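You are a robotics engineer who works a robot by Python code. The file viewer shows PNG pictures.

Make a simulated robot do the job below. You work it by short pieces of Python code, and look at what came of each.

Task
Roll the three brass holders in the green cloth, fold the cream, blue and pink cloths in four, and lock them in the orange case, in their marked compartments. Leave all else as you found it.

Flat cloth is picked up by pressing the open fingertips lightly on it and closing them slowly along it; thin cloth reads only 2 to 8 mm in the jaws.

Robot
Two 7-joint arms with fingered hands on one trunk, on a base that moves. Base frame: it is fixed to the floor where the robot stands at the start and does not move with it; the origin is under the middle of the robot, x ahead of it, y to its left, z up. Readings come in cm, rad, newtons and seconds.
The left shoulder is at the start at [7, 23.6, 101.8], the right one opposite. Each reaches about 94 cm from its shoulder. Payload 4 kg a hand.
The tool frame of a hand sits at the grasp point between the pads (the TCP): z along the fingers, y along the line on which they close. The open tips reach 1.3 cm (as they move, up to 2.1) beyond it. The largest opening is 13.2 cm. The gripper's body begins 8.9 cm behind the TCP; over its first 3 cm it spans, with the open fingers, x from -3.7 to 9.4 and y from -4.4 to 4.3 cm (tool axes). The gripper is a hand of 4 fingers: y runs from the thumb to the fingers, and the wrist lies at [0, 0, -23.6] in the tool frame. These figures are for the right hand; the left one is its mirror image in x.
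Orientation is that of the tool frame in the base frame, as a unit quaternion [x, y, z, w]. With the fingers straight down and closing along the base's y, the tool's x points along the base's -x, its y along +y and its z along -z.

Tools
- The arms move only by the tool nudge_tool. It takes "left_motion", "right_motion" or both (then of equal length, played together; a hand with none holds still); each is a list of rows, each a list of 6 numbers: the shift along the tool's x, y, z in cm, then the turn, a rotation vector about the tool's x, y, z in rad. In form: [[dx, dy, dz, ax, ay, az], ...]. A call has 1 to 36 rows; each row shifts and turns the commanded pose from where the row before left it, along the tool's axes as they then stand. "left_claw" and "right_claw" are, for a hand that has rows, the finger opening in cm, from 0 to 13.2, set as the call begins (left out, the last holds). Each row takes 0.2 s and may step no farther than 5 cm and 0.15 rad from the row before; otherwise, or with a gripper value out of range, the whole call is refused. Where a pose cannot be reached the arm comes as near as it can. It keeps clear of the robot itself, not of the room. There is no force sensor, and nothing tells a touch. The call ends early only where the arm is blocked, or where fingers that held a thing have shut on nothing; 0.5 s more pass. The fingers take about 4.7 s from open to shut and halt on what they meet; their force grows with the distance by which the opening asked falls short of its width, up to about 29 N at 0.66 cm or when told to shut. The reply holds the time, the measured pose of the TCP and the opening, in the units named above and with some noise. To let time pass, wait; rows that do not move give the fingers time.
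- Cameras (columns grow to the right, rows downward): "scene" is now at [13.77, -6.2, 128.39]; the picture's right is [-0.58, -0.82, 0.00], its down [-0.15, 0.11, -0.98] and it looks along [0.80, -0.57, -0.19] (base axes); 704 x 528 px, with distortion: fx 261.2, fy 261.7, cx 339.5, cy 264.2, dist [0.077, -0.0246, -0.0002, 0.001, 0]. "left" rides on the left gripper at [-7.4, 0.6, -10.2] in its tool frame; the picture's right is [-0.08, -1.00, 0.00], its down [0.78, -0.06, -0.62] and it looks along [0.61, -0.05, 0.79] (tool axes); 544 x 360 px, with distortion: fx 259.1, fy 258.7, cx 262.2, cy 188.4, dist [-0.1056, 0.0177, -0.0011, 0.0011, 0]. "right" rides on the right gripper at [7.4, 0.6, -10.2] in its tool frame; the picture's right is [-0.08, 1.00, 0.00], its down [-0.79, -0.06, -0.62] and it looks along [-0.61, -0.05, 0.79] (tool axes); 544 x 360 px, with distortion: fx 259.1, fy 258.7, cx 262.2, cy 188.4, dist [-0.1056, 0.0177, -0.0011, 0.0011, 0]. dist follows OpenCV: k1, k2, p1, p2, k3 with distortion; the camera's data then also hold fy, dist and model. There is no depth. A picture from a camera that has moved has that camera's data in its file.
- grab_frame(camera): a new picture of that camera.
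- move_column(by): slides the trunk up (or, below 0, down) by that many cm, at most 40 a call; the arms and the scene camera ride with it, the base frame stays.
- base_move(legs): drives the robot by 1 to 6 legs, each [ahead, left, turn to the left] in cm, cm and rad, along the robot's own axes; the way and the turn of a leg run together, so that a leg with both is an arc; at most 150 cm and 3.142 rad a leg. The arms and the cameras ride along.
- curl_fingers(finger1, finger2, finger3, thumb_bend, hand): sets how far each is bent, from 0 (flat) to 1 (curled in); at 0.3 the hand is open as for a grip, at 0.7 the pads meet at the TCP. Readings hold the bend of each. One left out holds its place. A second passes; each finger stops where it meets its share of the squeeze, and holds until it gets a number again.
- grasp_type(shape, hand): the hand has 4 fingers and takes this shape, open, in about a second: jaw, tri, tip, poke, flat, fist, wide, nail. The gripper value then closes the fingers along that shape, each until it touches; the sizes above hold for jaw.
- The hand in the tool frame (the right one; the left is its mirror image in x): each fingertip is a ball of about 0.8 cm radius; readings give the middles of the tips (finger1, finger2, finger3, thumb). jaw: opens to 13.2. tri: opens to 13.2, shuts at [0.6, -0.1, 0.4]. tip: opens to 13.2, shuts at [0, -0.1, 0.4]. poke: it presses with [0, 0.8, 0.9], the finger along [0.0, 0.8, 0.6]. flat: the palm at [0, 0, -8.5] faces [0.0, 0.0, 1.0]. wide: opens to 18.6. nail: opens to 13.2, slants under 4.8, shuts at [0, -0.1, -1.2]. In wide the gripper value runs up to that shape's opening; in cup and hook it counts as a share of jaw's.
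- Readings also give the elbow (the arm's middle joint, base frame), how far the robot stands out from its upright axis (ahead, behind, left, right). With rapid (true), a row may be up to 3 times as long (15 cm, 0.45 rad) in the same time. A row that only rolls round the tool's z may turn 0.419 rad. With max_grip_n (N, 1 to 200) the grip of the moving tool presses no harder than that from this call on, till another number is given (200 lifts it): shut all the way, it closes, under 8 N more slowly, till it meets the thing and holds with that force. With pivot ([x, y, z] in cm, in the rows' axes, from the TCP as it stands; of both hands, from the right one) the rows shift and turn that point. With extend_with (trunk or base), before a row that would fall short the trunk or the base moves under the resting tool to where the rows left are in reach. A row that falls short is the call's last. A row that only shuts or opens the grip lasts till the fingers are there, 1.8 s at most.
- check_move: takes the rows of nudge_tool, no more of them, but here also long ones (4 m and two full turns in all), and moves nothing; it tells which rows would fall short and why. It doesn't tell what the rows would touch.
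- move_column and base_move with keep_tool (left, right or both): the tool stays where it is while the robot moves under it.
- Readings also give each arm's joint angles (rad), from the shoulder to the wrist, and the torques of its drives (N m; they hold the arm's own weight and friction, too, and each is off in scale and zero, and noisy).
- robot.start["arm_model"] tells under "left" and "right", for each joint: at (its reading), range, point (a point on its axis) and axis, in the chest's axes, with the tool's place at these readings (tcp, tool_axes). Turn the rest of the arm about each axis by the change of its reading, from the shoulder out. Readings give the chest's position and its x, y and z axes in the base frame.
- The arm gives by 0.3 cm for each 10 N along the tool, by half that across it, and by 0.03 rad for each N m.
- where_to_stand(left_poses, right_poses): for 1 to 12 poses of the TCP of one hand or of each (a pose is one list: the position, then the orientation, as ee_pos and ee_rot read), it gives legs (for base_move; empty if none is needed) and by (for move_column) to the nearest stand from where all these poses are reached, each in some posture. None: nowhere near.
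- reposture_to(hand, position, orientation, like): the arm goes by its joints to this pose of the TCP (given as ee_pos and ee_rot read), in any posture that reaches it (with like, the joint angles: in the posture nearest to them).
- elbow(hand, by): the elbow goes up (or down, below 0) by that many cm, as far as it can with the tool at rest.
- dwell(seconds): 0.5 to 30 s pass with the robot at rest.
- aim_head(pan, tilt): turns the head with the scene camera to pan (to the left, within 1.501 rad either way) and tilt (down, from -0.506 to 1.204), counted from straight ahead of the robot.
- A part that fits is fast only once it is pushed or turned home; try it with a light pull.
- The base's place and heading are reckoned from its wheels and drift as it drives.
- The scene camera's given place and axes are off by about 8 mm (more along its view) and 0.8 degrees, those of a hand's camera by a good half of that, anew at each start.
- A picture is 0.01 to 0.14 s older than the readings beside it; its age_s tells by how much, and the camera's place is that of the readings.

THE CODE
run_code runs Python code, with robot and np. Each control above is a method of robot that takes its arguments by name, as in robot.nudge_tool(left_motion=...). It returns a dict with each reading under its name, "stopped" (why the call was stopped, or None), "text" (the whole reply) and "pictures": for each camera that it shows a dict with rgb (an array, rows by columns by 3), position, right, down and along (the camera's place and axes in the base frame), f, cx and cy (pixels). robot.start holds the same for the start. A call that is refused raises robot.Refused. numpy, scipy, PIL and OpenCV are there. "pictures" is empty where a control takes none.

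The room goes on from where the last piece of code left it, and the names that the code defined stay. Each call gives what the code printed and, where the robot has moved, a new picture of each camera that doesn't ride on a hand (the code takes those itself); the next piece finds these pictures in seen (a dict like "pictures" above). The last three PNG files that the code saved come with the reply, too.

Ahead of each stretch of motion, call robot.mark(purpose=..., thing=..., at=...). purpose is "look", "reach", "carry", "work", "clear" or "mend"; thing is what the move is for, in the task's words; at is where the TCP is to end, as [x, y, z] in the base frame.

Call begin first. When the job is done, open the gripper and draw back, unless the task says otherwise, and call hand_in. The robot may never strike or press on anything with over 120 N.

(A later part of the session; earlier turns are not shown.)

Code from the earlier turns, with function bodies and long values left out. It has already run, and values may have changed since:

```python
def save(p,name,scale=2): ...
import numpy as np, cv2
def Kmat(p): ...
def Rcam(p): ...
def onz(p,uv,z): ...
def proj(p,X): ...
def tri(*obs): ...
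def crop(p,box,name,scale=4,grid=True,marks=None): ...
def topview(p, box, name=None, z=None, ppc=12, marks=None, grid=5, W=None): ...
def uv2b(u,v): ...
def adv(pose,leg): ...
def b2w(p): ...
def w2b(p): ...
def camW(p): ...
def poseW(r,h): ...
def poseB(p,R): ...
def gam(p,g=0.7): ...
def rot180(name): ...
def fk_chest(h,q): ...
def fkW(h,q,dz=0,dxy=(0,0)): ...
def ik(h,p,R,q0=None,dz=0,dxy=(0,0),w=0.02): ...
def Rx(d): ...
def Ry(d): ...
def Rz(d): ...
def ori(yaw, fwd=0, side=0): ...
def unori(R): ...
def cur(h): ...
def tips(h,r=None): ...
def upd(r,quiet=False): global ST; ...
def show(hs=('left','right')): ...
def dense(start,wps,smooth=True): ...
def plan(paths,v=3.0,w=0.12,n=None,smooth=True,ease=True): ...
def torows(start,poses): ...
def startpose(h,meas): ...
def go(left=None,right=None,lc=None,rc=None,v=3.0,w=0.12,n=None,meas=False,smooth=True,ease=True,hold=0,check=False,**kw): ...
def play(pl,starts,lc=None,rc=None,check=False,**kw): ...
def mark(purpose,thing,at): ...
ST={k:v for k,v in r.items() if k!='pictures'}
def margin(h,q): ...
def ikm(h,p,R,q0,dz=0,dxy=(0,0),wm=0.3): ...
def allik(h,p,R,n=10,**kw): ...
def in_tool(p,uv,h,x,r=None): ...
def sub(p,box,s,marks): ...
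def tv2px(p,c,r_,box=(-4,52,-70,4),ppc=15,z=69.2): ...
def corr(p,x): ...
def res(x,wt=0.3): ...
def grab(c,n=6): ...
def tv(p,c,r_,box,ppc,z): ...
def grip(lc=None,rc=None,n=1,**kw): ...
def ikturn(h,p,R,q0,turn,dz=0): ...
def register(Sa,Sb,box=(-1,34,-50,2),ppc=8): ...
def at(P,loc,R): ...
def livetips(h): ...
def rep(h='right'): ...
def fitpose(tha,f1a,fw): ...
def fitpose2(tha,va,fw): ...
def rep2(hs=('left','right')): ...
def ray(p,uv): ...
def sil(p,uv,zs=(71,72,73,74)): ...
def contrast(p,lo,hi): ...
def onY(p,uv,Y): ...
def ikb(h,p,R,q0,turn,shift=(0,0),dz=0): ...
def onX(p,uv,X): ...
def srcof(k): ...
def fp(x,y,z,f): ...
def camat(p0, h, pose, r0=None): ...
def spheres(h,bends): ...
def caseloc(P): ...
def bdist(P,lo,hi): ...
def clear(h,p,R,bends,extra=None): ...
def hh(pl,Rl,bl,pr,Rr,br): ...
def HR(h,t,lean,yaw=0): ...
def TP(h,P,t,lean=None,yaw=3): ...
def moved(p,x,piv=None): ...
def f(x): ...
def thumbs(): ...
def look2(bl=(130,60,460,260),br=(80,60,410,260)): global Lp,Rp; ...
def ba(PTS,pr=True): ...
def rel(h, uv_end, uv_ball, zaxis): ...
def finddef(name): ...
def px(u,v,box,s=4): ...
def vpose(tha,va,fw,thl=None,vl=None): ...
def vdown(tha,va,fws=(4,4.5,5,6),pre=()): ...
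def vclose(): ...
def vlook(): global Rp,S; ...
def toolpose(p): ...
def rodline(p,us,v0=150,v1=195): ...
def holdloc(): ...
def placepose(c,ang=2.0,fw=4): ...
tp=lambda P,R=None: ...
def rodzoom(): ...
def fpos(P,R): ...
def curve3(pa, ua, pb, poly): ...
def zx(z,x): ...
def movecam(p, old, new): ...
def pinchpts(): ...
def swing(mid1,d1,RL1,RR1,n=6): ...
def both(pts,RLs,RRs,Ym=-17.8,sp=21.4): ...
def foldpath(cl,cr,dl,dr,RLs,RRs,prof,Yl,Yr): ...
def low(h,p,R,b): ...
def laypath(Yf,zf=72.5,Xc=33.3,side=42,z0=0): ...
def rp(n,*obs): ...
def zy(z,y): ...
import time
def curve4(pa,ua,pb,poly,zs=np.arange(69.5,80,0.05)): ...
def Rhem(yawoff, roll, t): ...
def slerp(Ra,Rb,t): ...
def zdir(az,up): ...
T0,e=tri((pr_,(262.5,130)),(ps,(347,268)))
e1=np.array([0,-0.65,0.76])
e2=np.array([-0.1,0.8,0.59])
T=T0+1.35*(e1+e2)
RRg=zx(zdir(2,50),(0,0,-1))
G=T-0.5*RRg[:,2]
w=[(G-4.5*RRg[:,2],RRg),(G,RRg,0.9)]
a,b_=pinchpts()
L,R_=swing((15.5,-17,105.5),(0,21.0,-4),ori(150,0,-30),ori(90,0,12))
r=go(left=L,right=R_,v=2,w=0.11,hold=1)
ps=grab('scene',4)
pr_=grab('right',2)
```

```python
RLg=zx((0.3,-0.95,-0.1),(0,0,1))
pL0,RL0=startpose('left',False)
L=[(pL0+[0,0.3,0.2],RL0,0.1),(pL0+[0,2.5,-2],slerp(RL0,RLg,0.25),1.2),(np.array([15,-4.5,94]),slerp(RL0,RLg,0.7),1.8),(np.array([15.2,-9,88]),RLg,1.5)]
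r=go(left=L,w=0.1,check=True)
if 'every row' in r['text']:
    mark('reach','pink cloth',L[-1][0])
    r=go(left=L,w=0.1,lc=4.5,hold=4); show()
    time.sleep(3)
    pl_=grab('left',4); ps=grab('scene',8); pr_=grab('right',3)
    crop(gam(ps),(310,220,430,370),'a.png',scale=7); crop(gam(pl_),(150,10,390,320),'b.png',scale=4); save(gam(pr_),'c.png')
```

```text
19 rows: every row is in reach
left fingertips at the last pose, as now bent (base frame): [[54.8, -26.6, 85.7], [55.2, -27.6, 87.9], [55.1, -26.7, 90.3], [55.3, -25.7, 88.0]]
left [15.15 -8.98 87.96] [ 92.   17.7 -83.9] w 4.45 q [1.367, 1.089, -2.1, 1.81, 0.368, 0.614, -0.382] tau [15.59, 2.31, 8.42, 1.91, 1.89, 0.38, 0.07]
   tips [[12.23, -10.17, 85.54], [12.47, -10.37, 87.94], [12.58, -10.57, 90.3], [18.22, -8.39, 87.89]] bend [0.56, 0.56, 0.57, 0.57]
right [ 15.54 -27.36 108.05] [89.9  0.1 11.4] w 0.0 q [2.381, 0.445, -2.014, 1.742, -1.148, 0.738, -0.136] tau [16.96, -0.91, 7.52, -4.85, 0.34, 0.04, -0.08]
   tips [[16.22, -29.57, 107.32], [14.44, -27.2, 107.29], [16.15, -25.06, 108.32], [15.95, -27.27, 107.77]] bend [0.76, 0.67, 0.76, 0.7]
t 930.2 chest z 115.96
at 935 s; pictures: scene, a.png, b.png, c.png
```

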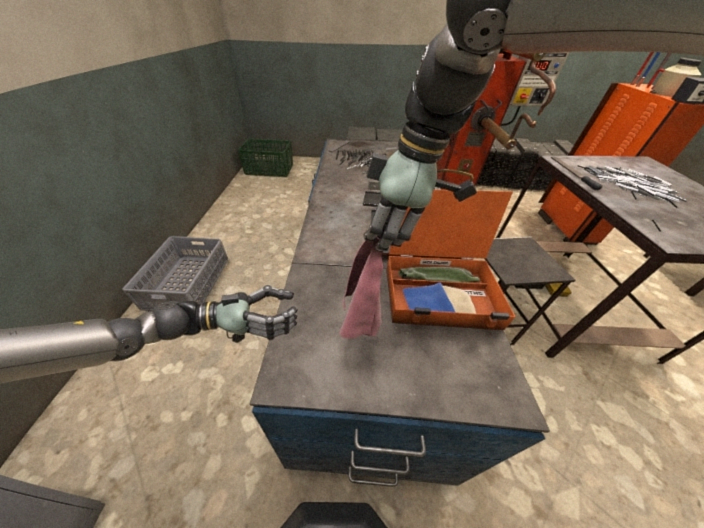

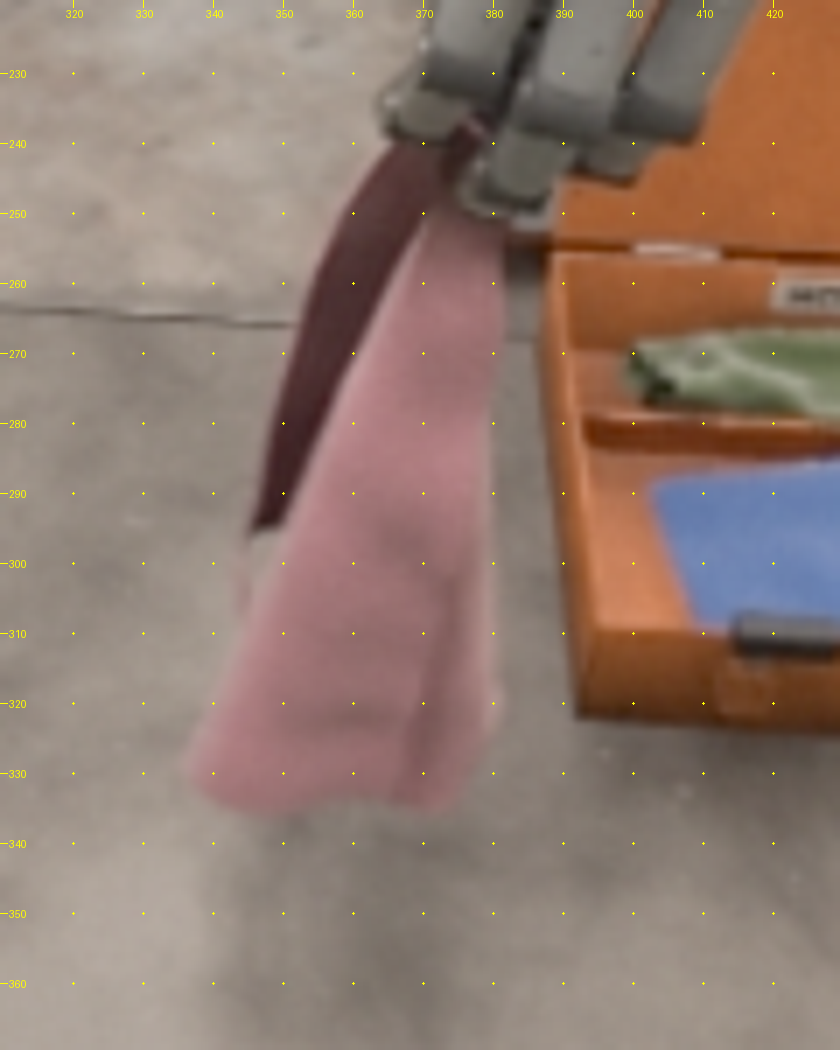

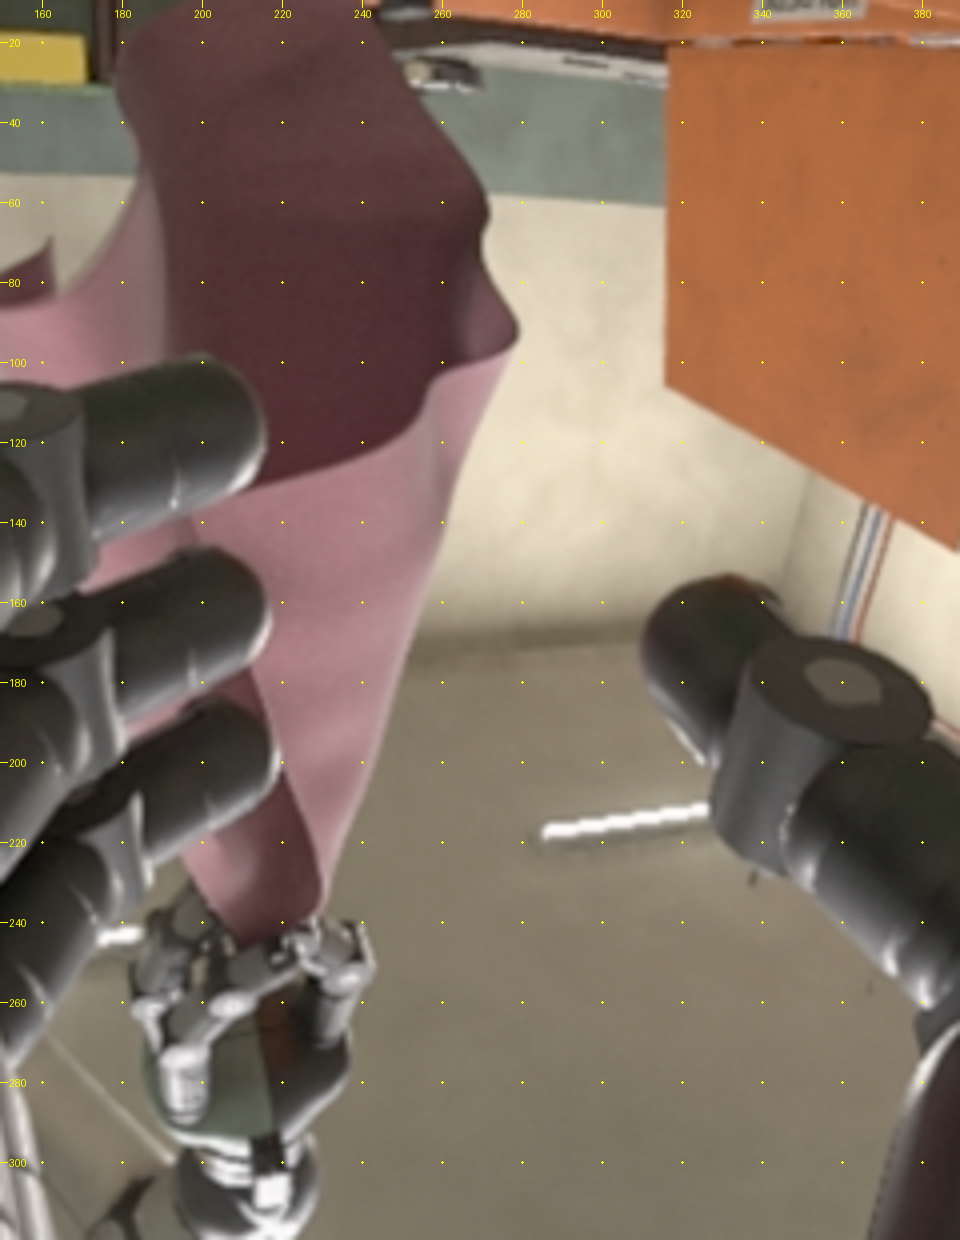

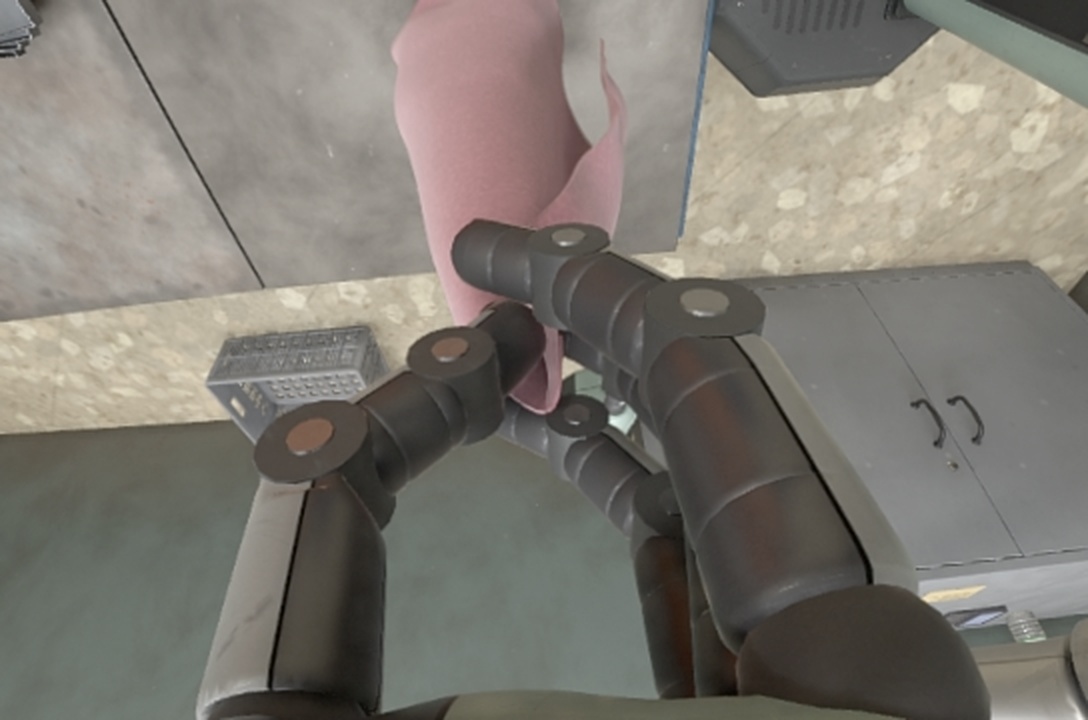

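```python
time.sleep(2)
pl_=grab('left',4); ps=grab('scene',8); pr_=grab('right',3)
H3=(pl_,ps,pr_)
crop(gam(pl_,0.8),(90,0,300,250),'b.png',scale=4); crop(ps,(325,270,395,345),'a.png',scale=12)
print('S2',tri((pl_,(162,68)),(pr_,(300.5,19))),tri((pl_,(162,68)),(pr_,(300.5,19)),(ps,(372,335))))
hl=[(190,122),(197,138),(213,180),(222,205),(230,228)]
for uv in [(344,308),(344.5,300),(346,290),(349,275),(354,258)]: print(uv,curve4(ps,uv,pl_,hl,zs=np.arange(82,106,0.05)))
```

```text
S2 (array([ 10.8 , -27.68,  85.7 ]), [2.1, 1.9]) (array([ 10.68, -27.87,  85.64]), [1.5, 3.7, 1.6])
(344, 308) (array([ 13.18, -21.62,  90.75]), np.float64(0.17))
(344.5, 300) (array([ 13.79, -21.64,  92.7 ]), np.float64(0.17))
(346, 290) (array([ 14.52, -21.85,  95.1 ]), np.float64(0.25))
(349, 275) (array([ 15.54, -22.3 ,  98.55]), np.float64(0.04))
(354, 258) (array([ 16.57, -23.08, 102.3 ]), np.float64(0.0))
at 936 s; pictures: b.png, a.png
```

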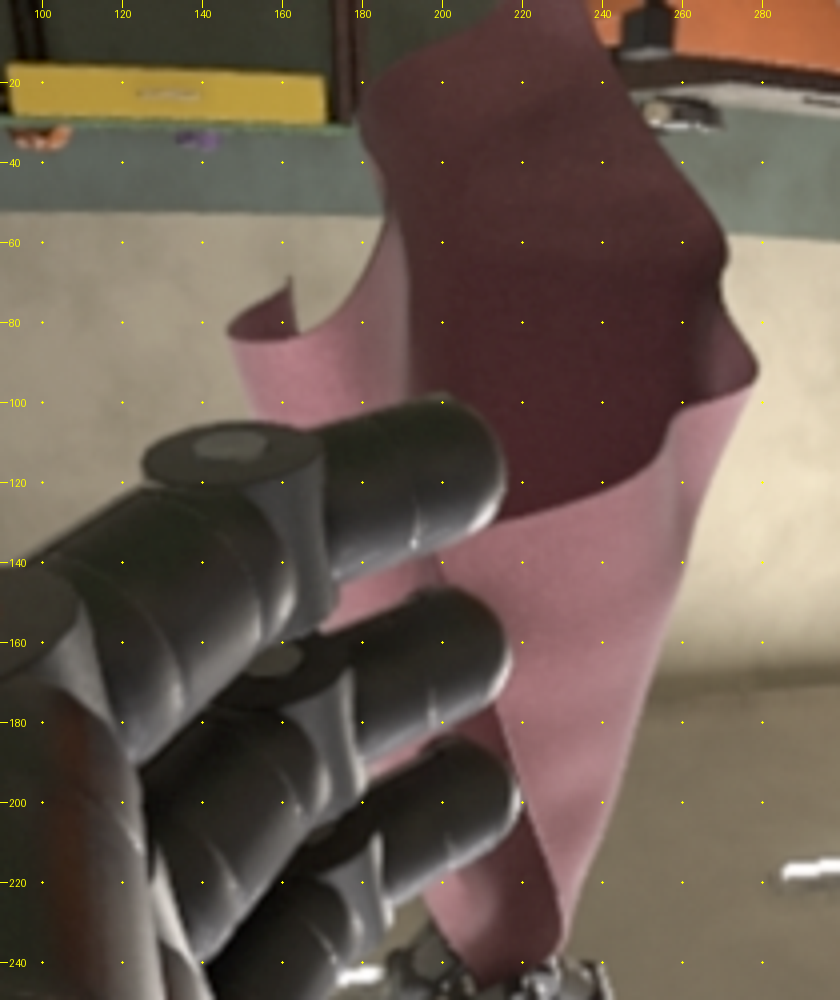

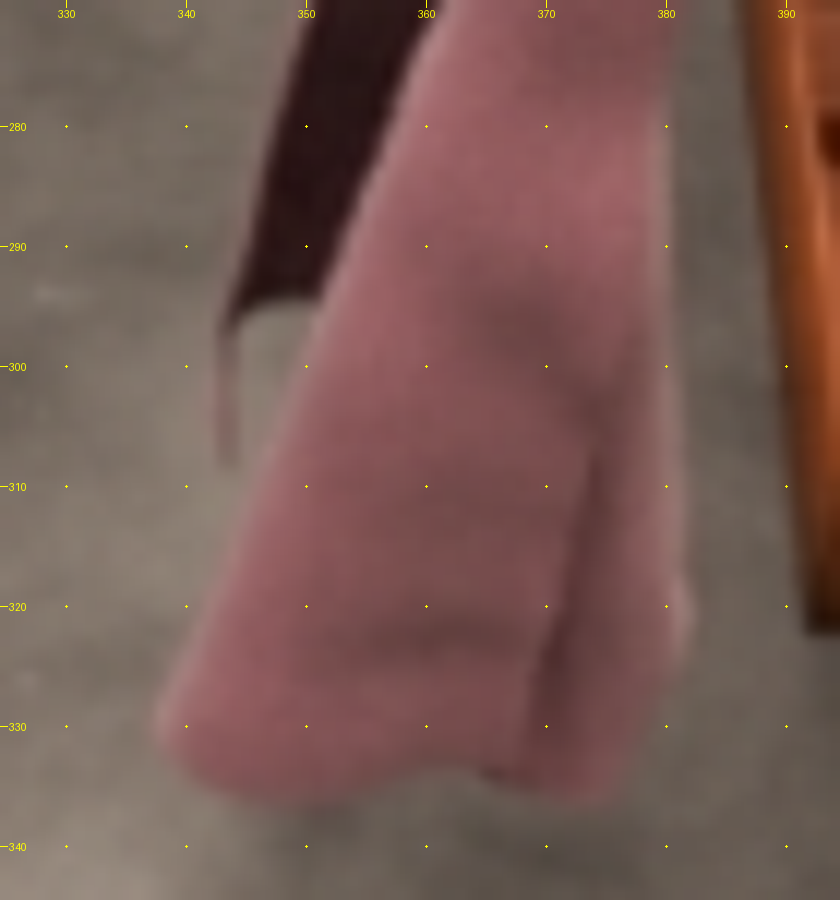

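```python
mark('work','pink cloth',startpose('right',False)[0])
r=robot.curl_fingers(finger1=0.68,finger3=0.66,hand='right'); upd(r); print(r['right_bend'])
time.sleep(3)
pl_=grab('left',4); ps=grab('scene',8); pr_=grab('right',3)
crop(gam(ps),(310,220,430,370),'a.png',scale=7); crop(gam(pl_,0.8),(90,0,340,280),'b.png',scale=4); save(gam(pr_),'c.png')
```

```text
[0.68, 0.67, 0.67, 0.7]
at 942 s; pictures: scene, a.png, b.png, c.png
```

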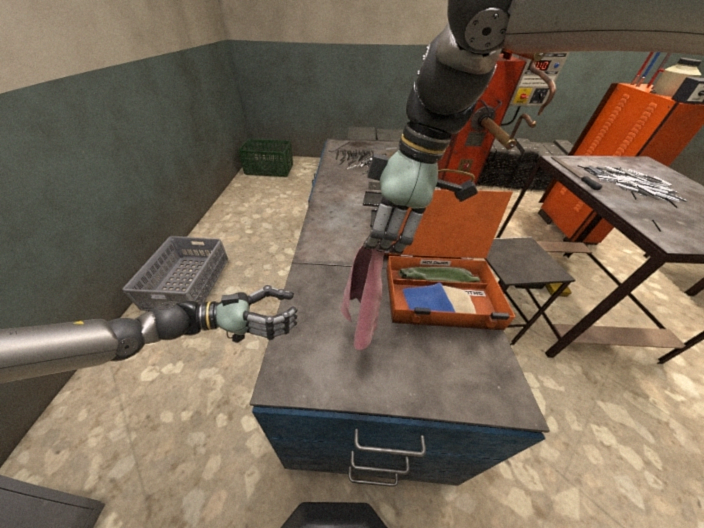

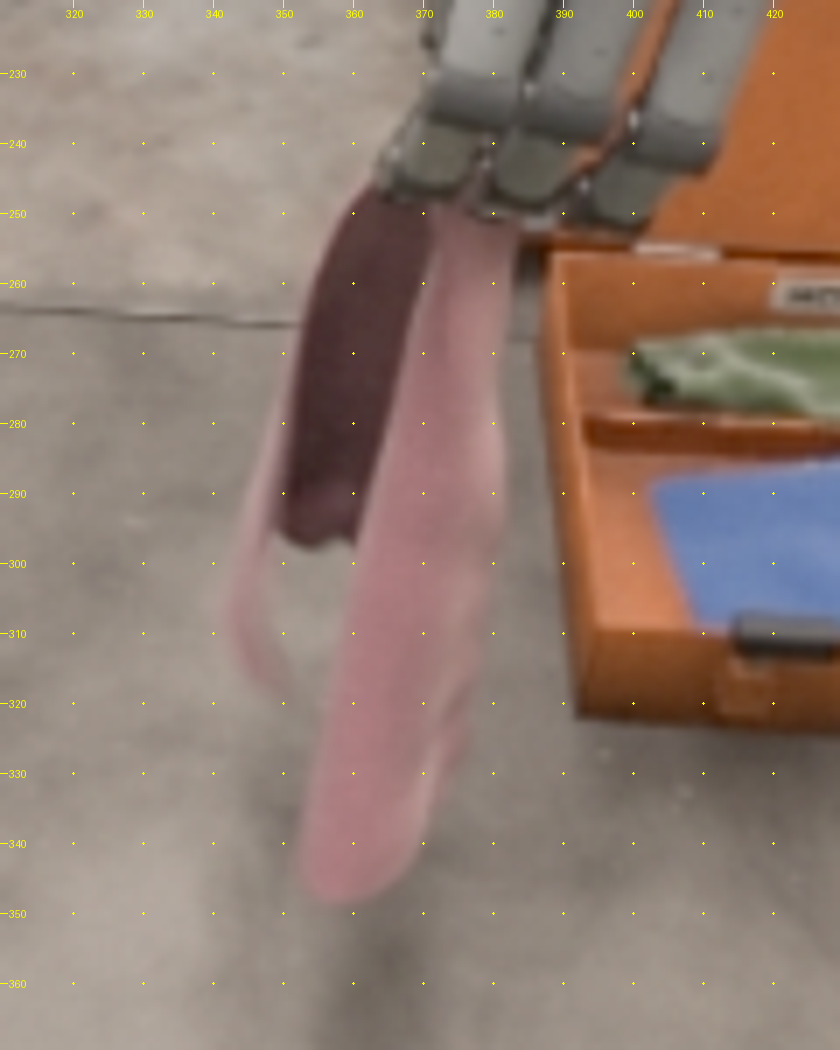

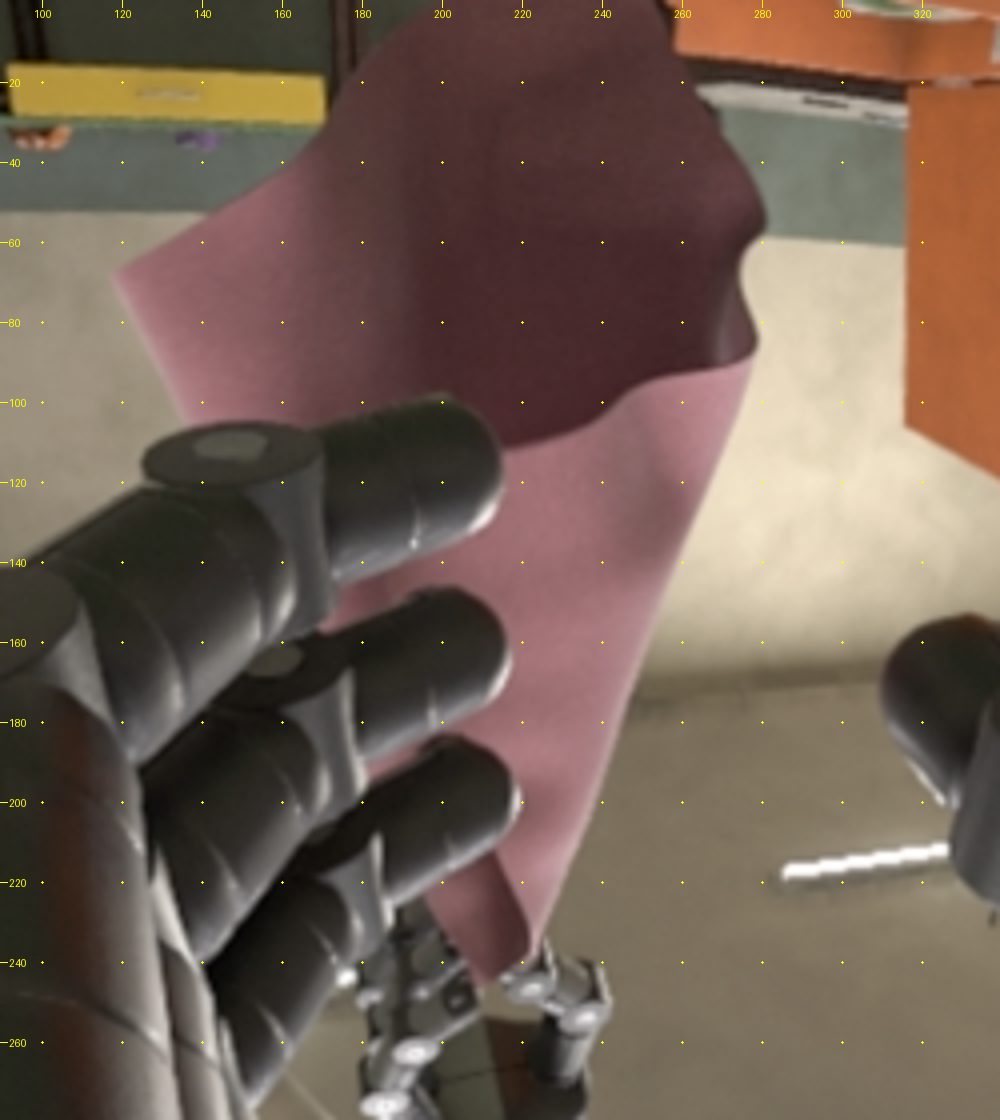

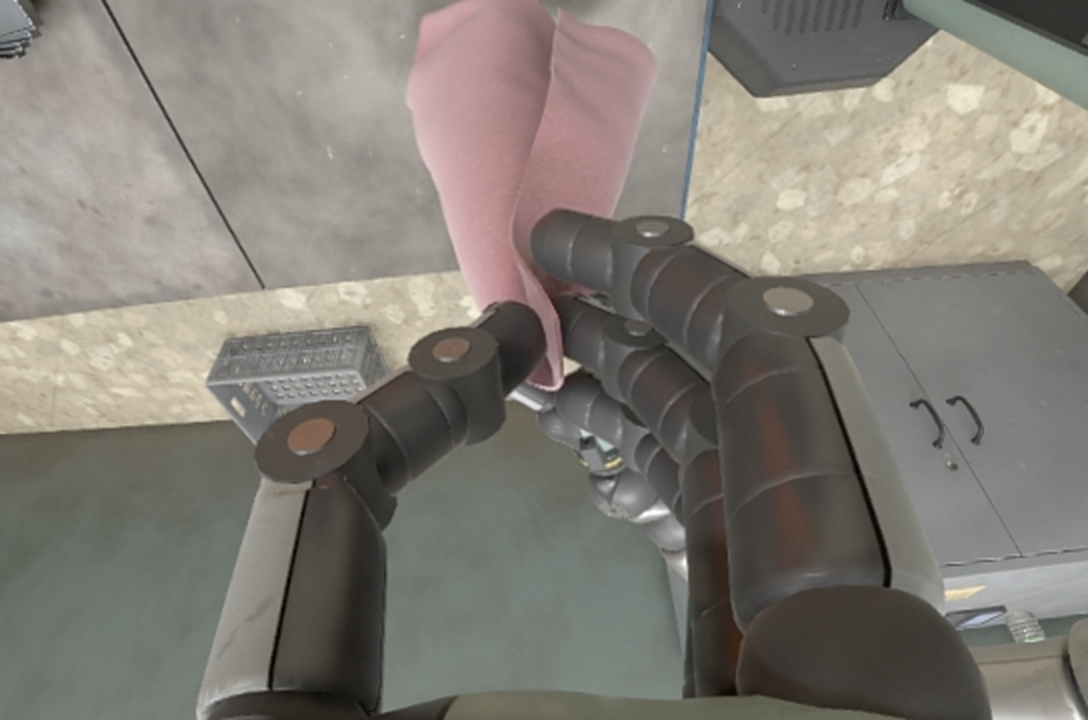

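```python
H4=(pl_,ps,pr_)
crop(ps,(330,280,385,355),'a.png',scale=13); crop(gam(pl_,0.6),(150,85,260,240),'b.png',scale=6)
print('lobe',tri((pl_,(118,67)),(ps,(357,348)),(pr_,(328,32))))
print('S2',tri((pr_,(279.5,4)),(ps,(376.5,324))))
# lower hem of the flap
lh=[(343,306),(344,311),(347,316),(350.5,320.5)]
for z in (87,88,89,90): 
    P=onz(ps,(350.5,320.5),z); print(np.round(P,1),np.round(proj(pl_,P),1))
```

```text
lobe (array([  7.28, -25.38,  85.09]), [5.5, 2.3, 6.5])
S2 (array([ 13.22, -29.26,  85.59]), [1.6, 0.7])
[ 12.7 -23.2  87. ] [[187.6  90.1]]
[ 12.  -23.2  88. ] [[180.2 101.6]]
[ 11.3 -23.2  89. ] [[173.1 112.7]]
[ 10.7 -23.2  90. ] [[166.3 123.7]]
at 942 s; pictures: a.png, b.png
```

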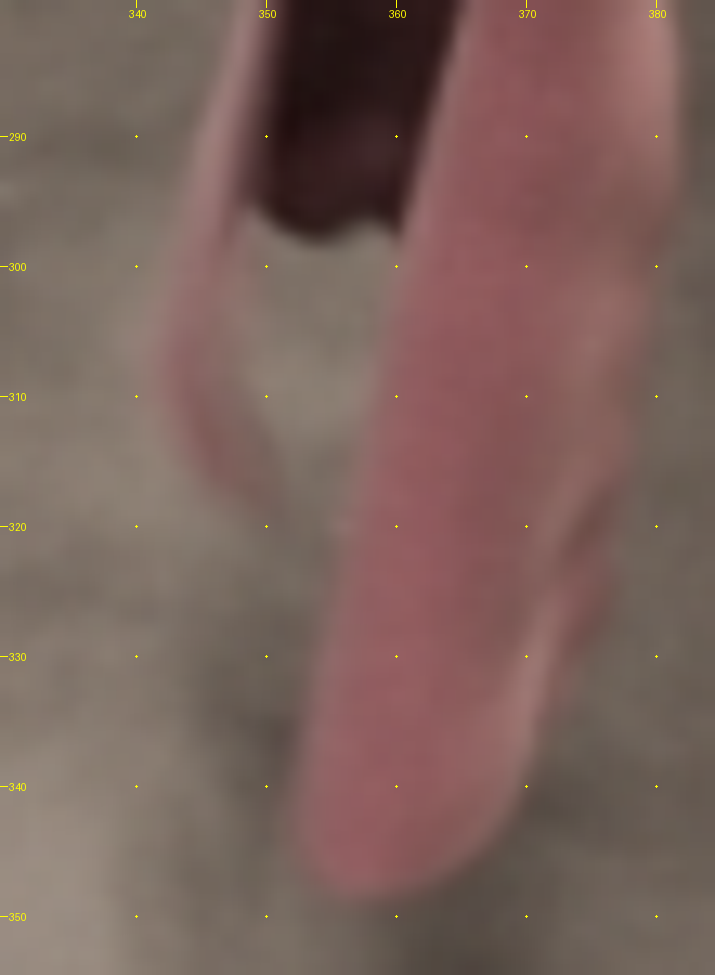

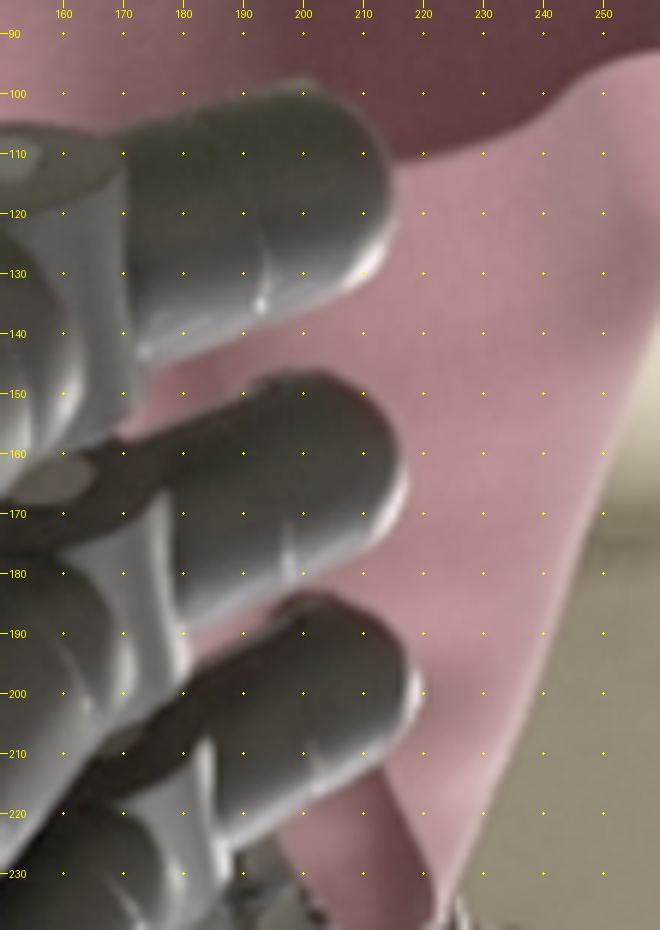

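```python
az=np.radians(-28)
RLg=zx((np.cos(az),np.sin(az),-0.05),(0,0,1))
Pq=np.array([12.9,-22.5,90.1])
pre=Pq-7*RLg[:,2]-0.5*RLg[:,1]
L=[(np.array([9.5,-13.5,89.3]),slerp(startpose('left',False)[1],RLg,0.6)),(pre,RLg,1.3)]
r=go(left=L,v=1.8,w=0.1,check=True); print(pre,hh(pre,RLg,[.6]*4,*startpose('right',False),[.68]*4))
if 'every row' in r['text']:
    mark('reach','pink cloth',pre)
    r=go(left=L,v=1.8,w=0.1,lc=3.2,hold=1); show(['left'])
    time.sleep(1)
    pl_=grab('left',4); ps=grab('scene',8); pr_=grab('right',3)
    crop(gam(ps),(300,260,400,370),'a.png',scale=9); crop(gam(pl_,0.7),(170,30,370,270),'b.png',scale=4)
```

```text
11 rows: every row is in reach
left fingertips at the last pose, as now bent (base frame): [[62.8, -40.2, 88.1], [62.8, -40.1, 90.4], [62.9, -40.0, 92.7], [58.9, -35.3, 90.4]]
[  6.96 -18.78  90.45] 16.3
left [  6.98 -18.78  90.44] [ 95.6  61.9 -83.7] w 3.33 q [0.721, 0.77, -1.979, 2.395, 1.248, -0.412, -1.339] tau [9.88, 3.14, 5.22, 6.15, 0.66, 1.2, 0.02]
   tips [[6.14, -21.05, 88.06], [6.29, -21.09, 90.43], [6.39, -21.26, 92.69], [8.5, -16.6, 90.36]] bend [0.6, 0.6, 0.6, 0.6]
t 944.7 chest z 116.01
at 945 s; pictures: scene, a.png, b.png
```

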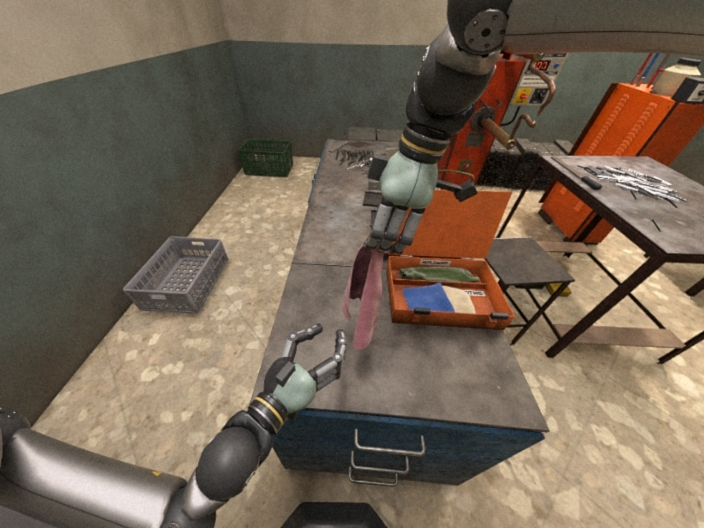

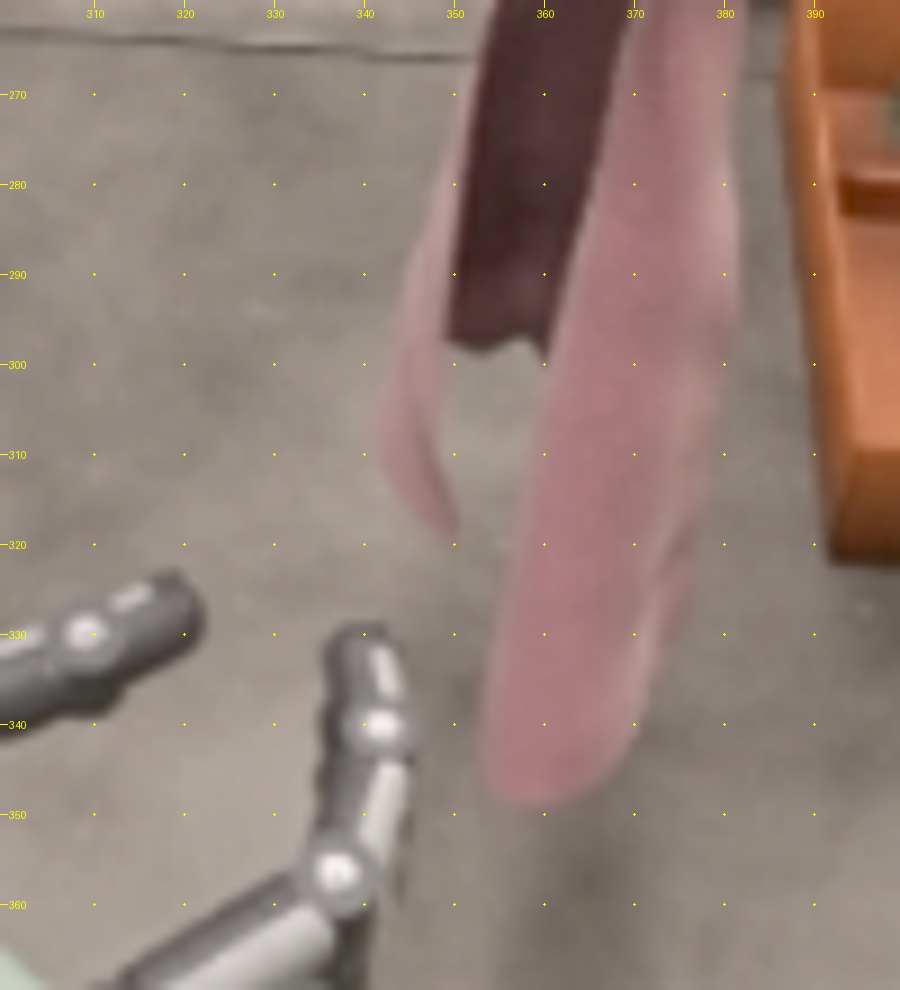

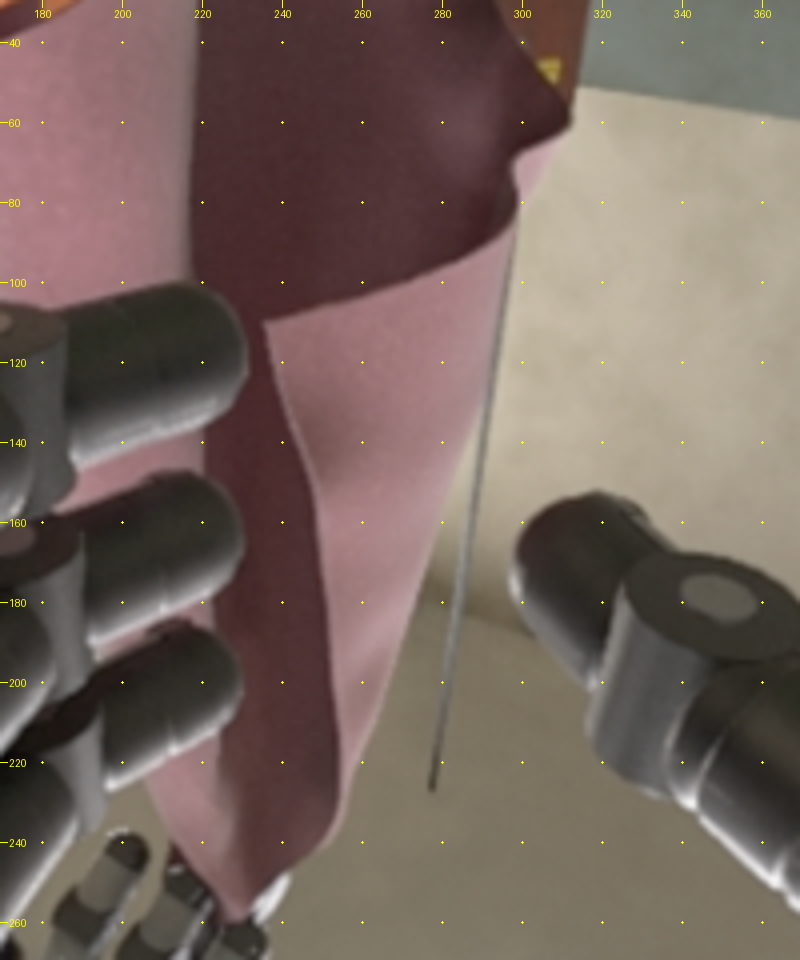

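```python
S,e=tri((pl_,(235.3,109.5)),(ps,(350,320))); print(S,e)
# lower hem: against the earlier left picture and the scene
lowS=[(350,320),(346,317),(343,312),(341.5,306),(344,298),(349,296)]
for uv in [(250,106),(265,102),(280,97),(292,91),(299,81)]: print(uv,curve4(pl_,uv,ps,lowS,zs=np.arange(85,92,0.03)),curve4(pl_,uv,H4[0],[(175,114),(200,113),(215,111.5),(235,106),(250,95),(275,91)],zs=np.arange(85,92,0.03)))
upS=[(350,320),(348.5,313),(348,305),(349,296),(350,284),(352,270)]
for uv in [(239,122),(244,138),(248,152),(250,170)]: print(uv,curve4(pl_,uv,ps,upS,zs=np.arange(86,100,0.03)))
print('lobe nose',[curve4(pl_,(x,y),ps,[(353,345),(356,325),(359,305),(363,283)],zs=np.arange(84,100,0.05)) for x,y in [(217,80),(219,130),(221,170)]])
```

```text
[ 11.26 -23.15  89.27] [0.2, 0.0]
(250, 106) (array([ 11.92, -22.47,  89.05]), np.float64(0.06)) (array([ 11.48, -22.22,  88.9 ]), np.float64(0.62))
(265, 102) (array([ 12.87, -21.88,  88.87]), np.float64(0.06)) (array([ 12.1 , -21.51,  88.63]), np.float64(0.0))
(280, 97) (array([ 14.05, -21.35,  88.66]), np.float64(0.11)) (array([ 13.4 , -21.08,  88.48]), np.float64(0.01))
(292, 91) (array([ 15.39, -21.04,  88.42]), np.float64(0.02)) (array([ 14.9 , -20.85,  88.3 ]), np.float64(0.22))
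(299, 81) (array([ 17.18, -21.24,  88.  ]), np.float64(0.02)) (array([ 16.57, -21.04,  87.88]), np.float64(0.09))
(239, 122) (array([ 11.43, -22.95,  90.11]), np.float64(0.08))
(244, 138) (array([ 11.78, -22.71,  91.31]), np.float64(0.01))
(248, 152) (array([ 12.25, -22.59,  92.54]), np.float64(0.07))
(250, 170) (array([ 12.76, -22.59,  94.31]), np.float64(0.02))
lobe nose [(array([ 11.2 , -24.56,  87.65]), np.float64(0.23)), (array([ 11.56, -24.66,  91.15]), np.float64(0.02)), (array([ 12.06, -24.84,  94.75]), np.float64(0.0))]
at 945 s; pictures: none, as the robot has not moved
```

```python
az=np.radians(-22)
RLg=zx((np.cos(az),np.sin(az),-0.03),(0,0,1))
Pq=np.array([12.8,-22.0,90.3]); G=Pq-0.5*RLg[:,2]+0.3*RLg[:,1]
L=[(G-3.2*RLg[:,2],RLg,1.2),(G,RLg,0.7)]
r=go(left=L,w=0.1,check=True)
if 'every row' in r['text']:
    mark('reach','pink cloth',G)
    r=go(left=L,w=0.1,hold=1); show(['left'])
    time.sleep(1)
    pl_=grab('left',4); ps=grab('scene',8); pr_=grab('right',3)
    crop(gam(ps),(300,260,400,370),'a.png',scale=9); crop(gam(pl_,0.7),(170,70,370,270),'b.png',scale=5)
```

```text
9 rows: every row is in reach
left fingertips at the last pose, as now bent (base frame): [[67.7, -36.0, 88.0], [67.7, -35.9, 90.3], [67.8, -35.9, 92.6], [64.1, -32.5, 90.3]]
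left [ 12.26 -22.12  90.26] [ 93.9  68.3 -85.6] w 3.33 q [0.55, 0.579, -1.669, 2.227, 1.176, -0.497, -1.415] tau [10.17, 1.58, 4.92, 5.8, 0.35, 1.09, -0.01]
   tips [[11.72, -24.49, 87.88], [11.82, -24.5, 90.25], [11.89, -24.64, 92.52], [13.53, -19.79, 90.2]] bend [0.6, 0.6, 0.6, 0.6]
t 947.1 chest z 115.95
at 948 s; pictures: scene, a.png, b.png
```

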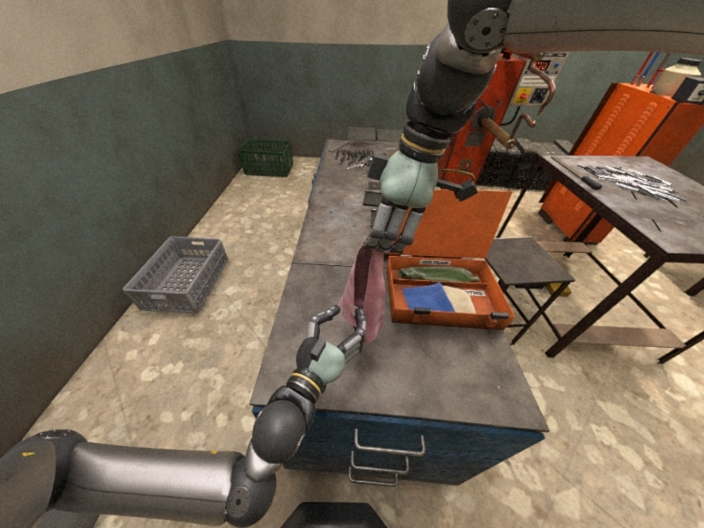

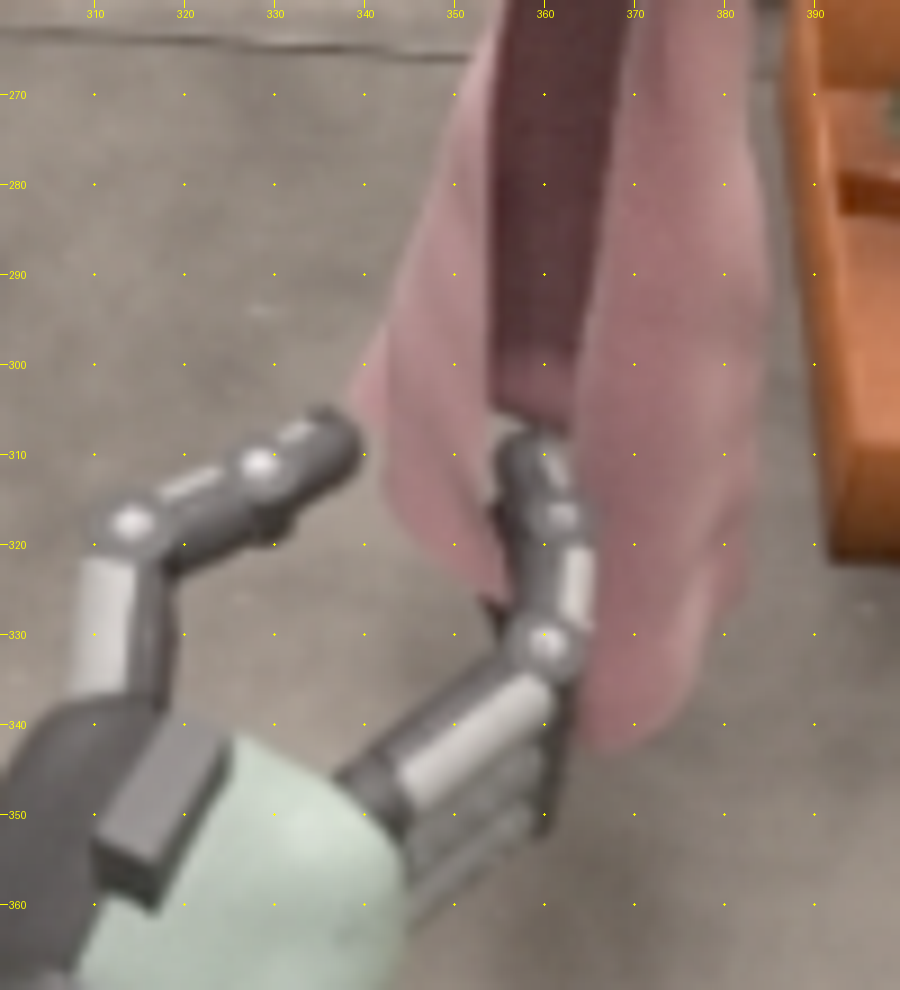

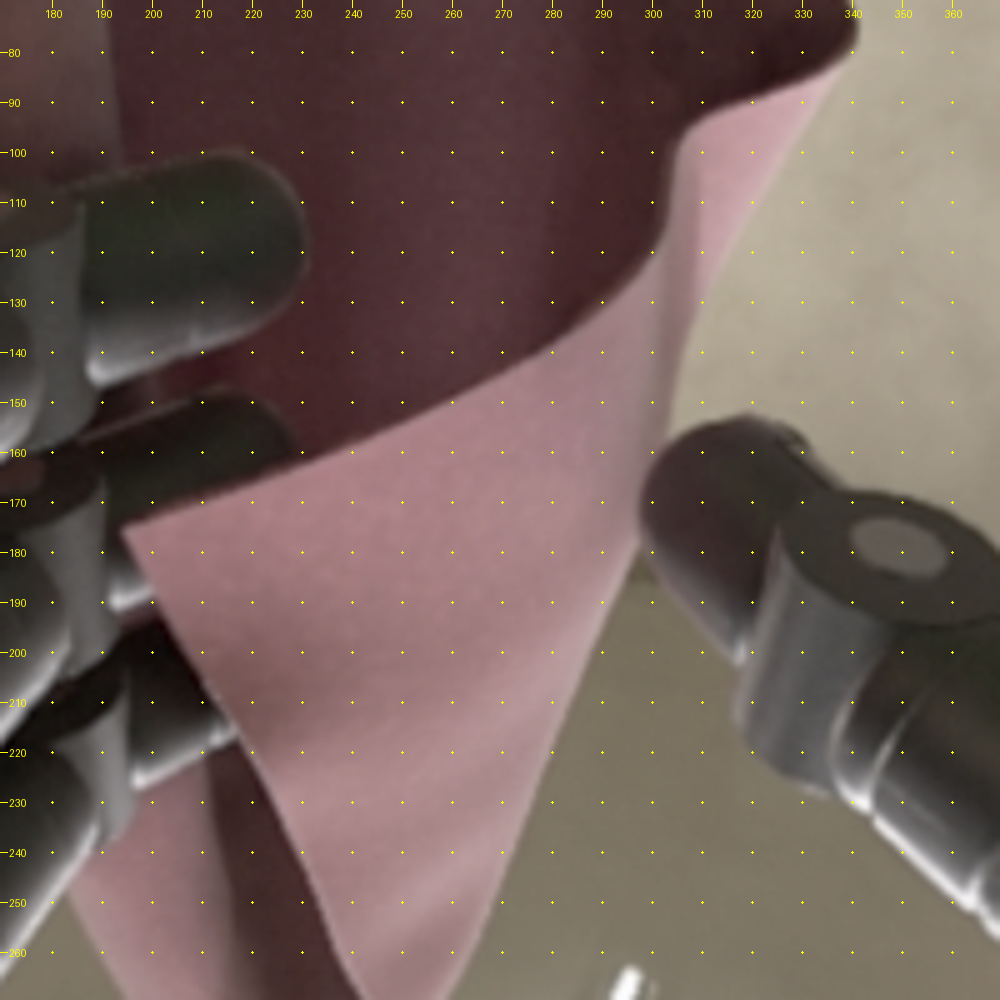

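```python
S,e=tri((pl_,(193.5,175)),(ps,(355.5,327))); print(S,e)
pL,RL=startpose('left',False)
print('tool',RL.T@(S-pL))
lowS=[(355.5,327),(350,323),(345,319),(342,314),(342,305)]
for uv in [(215,168),(240,158),(262,148),(282,137),(298,123)]:
    P,e=curve4(pl_,uv,ps,lowS,zs=np.arange(85,92,0.02)); print(uv,P,e,np.round(RL.T@(P-pL),1))
upS=[(355.5,327),(354,315),(353.5,305),(353.5,290),(354,275)]
for uv in [(205,195),(218,218),(232,248)]:
    P,e=curve4(pl_,uv,ps,upS,zs=np.arange(86,100,0.03)); print(uv,P,e,np.round(RL.T@(P-pL),1))
```

```text
[  9.56 -24.28  89.44] [2.6, 0.5]
tool [-0.93  3.03 -1.62]
(215, 168) [ 10.22 -23.55  89.28] 0.08 [-1.1  2.1 -1.3]
(240, 158) [ 10.99 -22.8   88.98] 0.02 [-1.4  1.1 -0.8]
(262, 148) [ 11.75 -22.14  88.68] 0.09 [-1.6  0.2 -0.4]
(282, 137) [ 12.73 -21.59  88.42] 0.04 [-1.9 -0.7  0.3]
(298, 123) [ 14.03 -21.25  88.12] 0.03 [-2.2 -1.5  1.4]
(205, 195) [ 10.17 -24.09  90.83] 0.07 [ 0.5  2.6 -1.2]
(218, 218) [ 10.8  -23.82  92.63] 0.03 [ 2.3  2.1 -0.7]
(232, 248) [ 11.9  -23.56  95.9 ] 0.01 [5.6 1.5 0.1]
at 948 s; pictures: none, as the robot has not moved
```

```python
G2=pL-1.7*RL[:,2]
mark('reach','pink cloth',G2)
r=go(left=[(G2,RL,0.28)],lc=0,ease=False,hold=4,max_grip_n=12); print(r['left_bend']); show(['left'])
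time.sleep(1)
pl_=grab('left',4); ps=grab('scene',8); pr_=grab('right',3)
crop(gam(ps),(300,260,400,370),'a.png',scale=9); crop(gam(pl_,0.7),(170,70,370,270),'b.png',scale=5)
```

```text
[0.75, 0.68, 0.75, 0.7]
left [ 10.71 -21.55  90.33] [ 93.3  68.4 -86.3] w 0.0 q [0.515, 0.597, -1.682, 2.265, 1.208, -0.463, -1.463] tau [9.28, 0.91, 5.02, 7.06, 0.05, 1.01, 0.07]
   tips [[11.18, -21.13, 88.01], [11.14, -22.61, 90.32], [11.17, -21.24, 92.64], [11.08, -21.2, 90.3]] bend [0.75, 0.68, 0.75, 0.7]
t 950.7 chest z 115.94
at 952 s; pictures: scene, a.png, b.png
```

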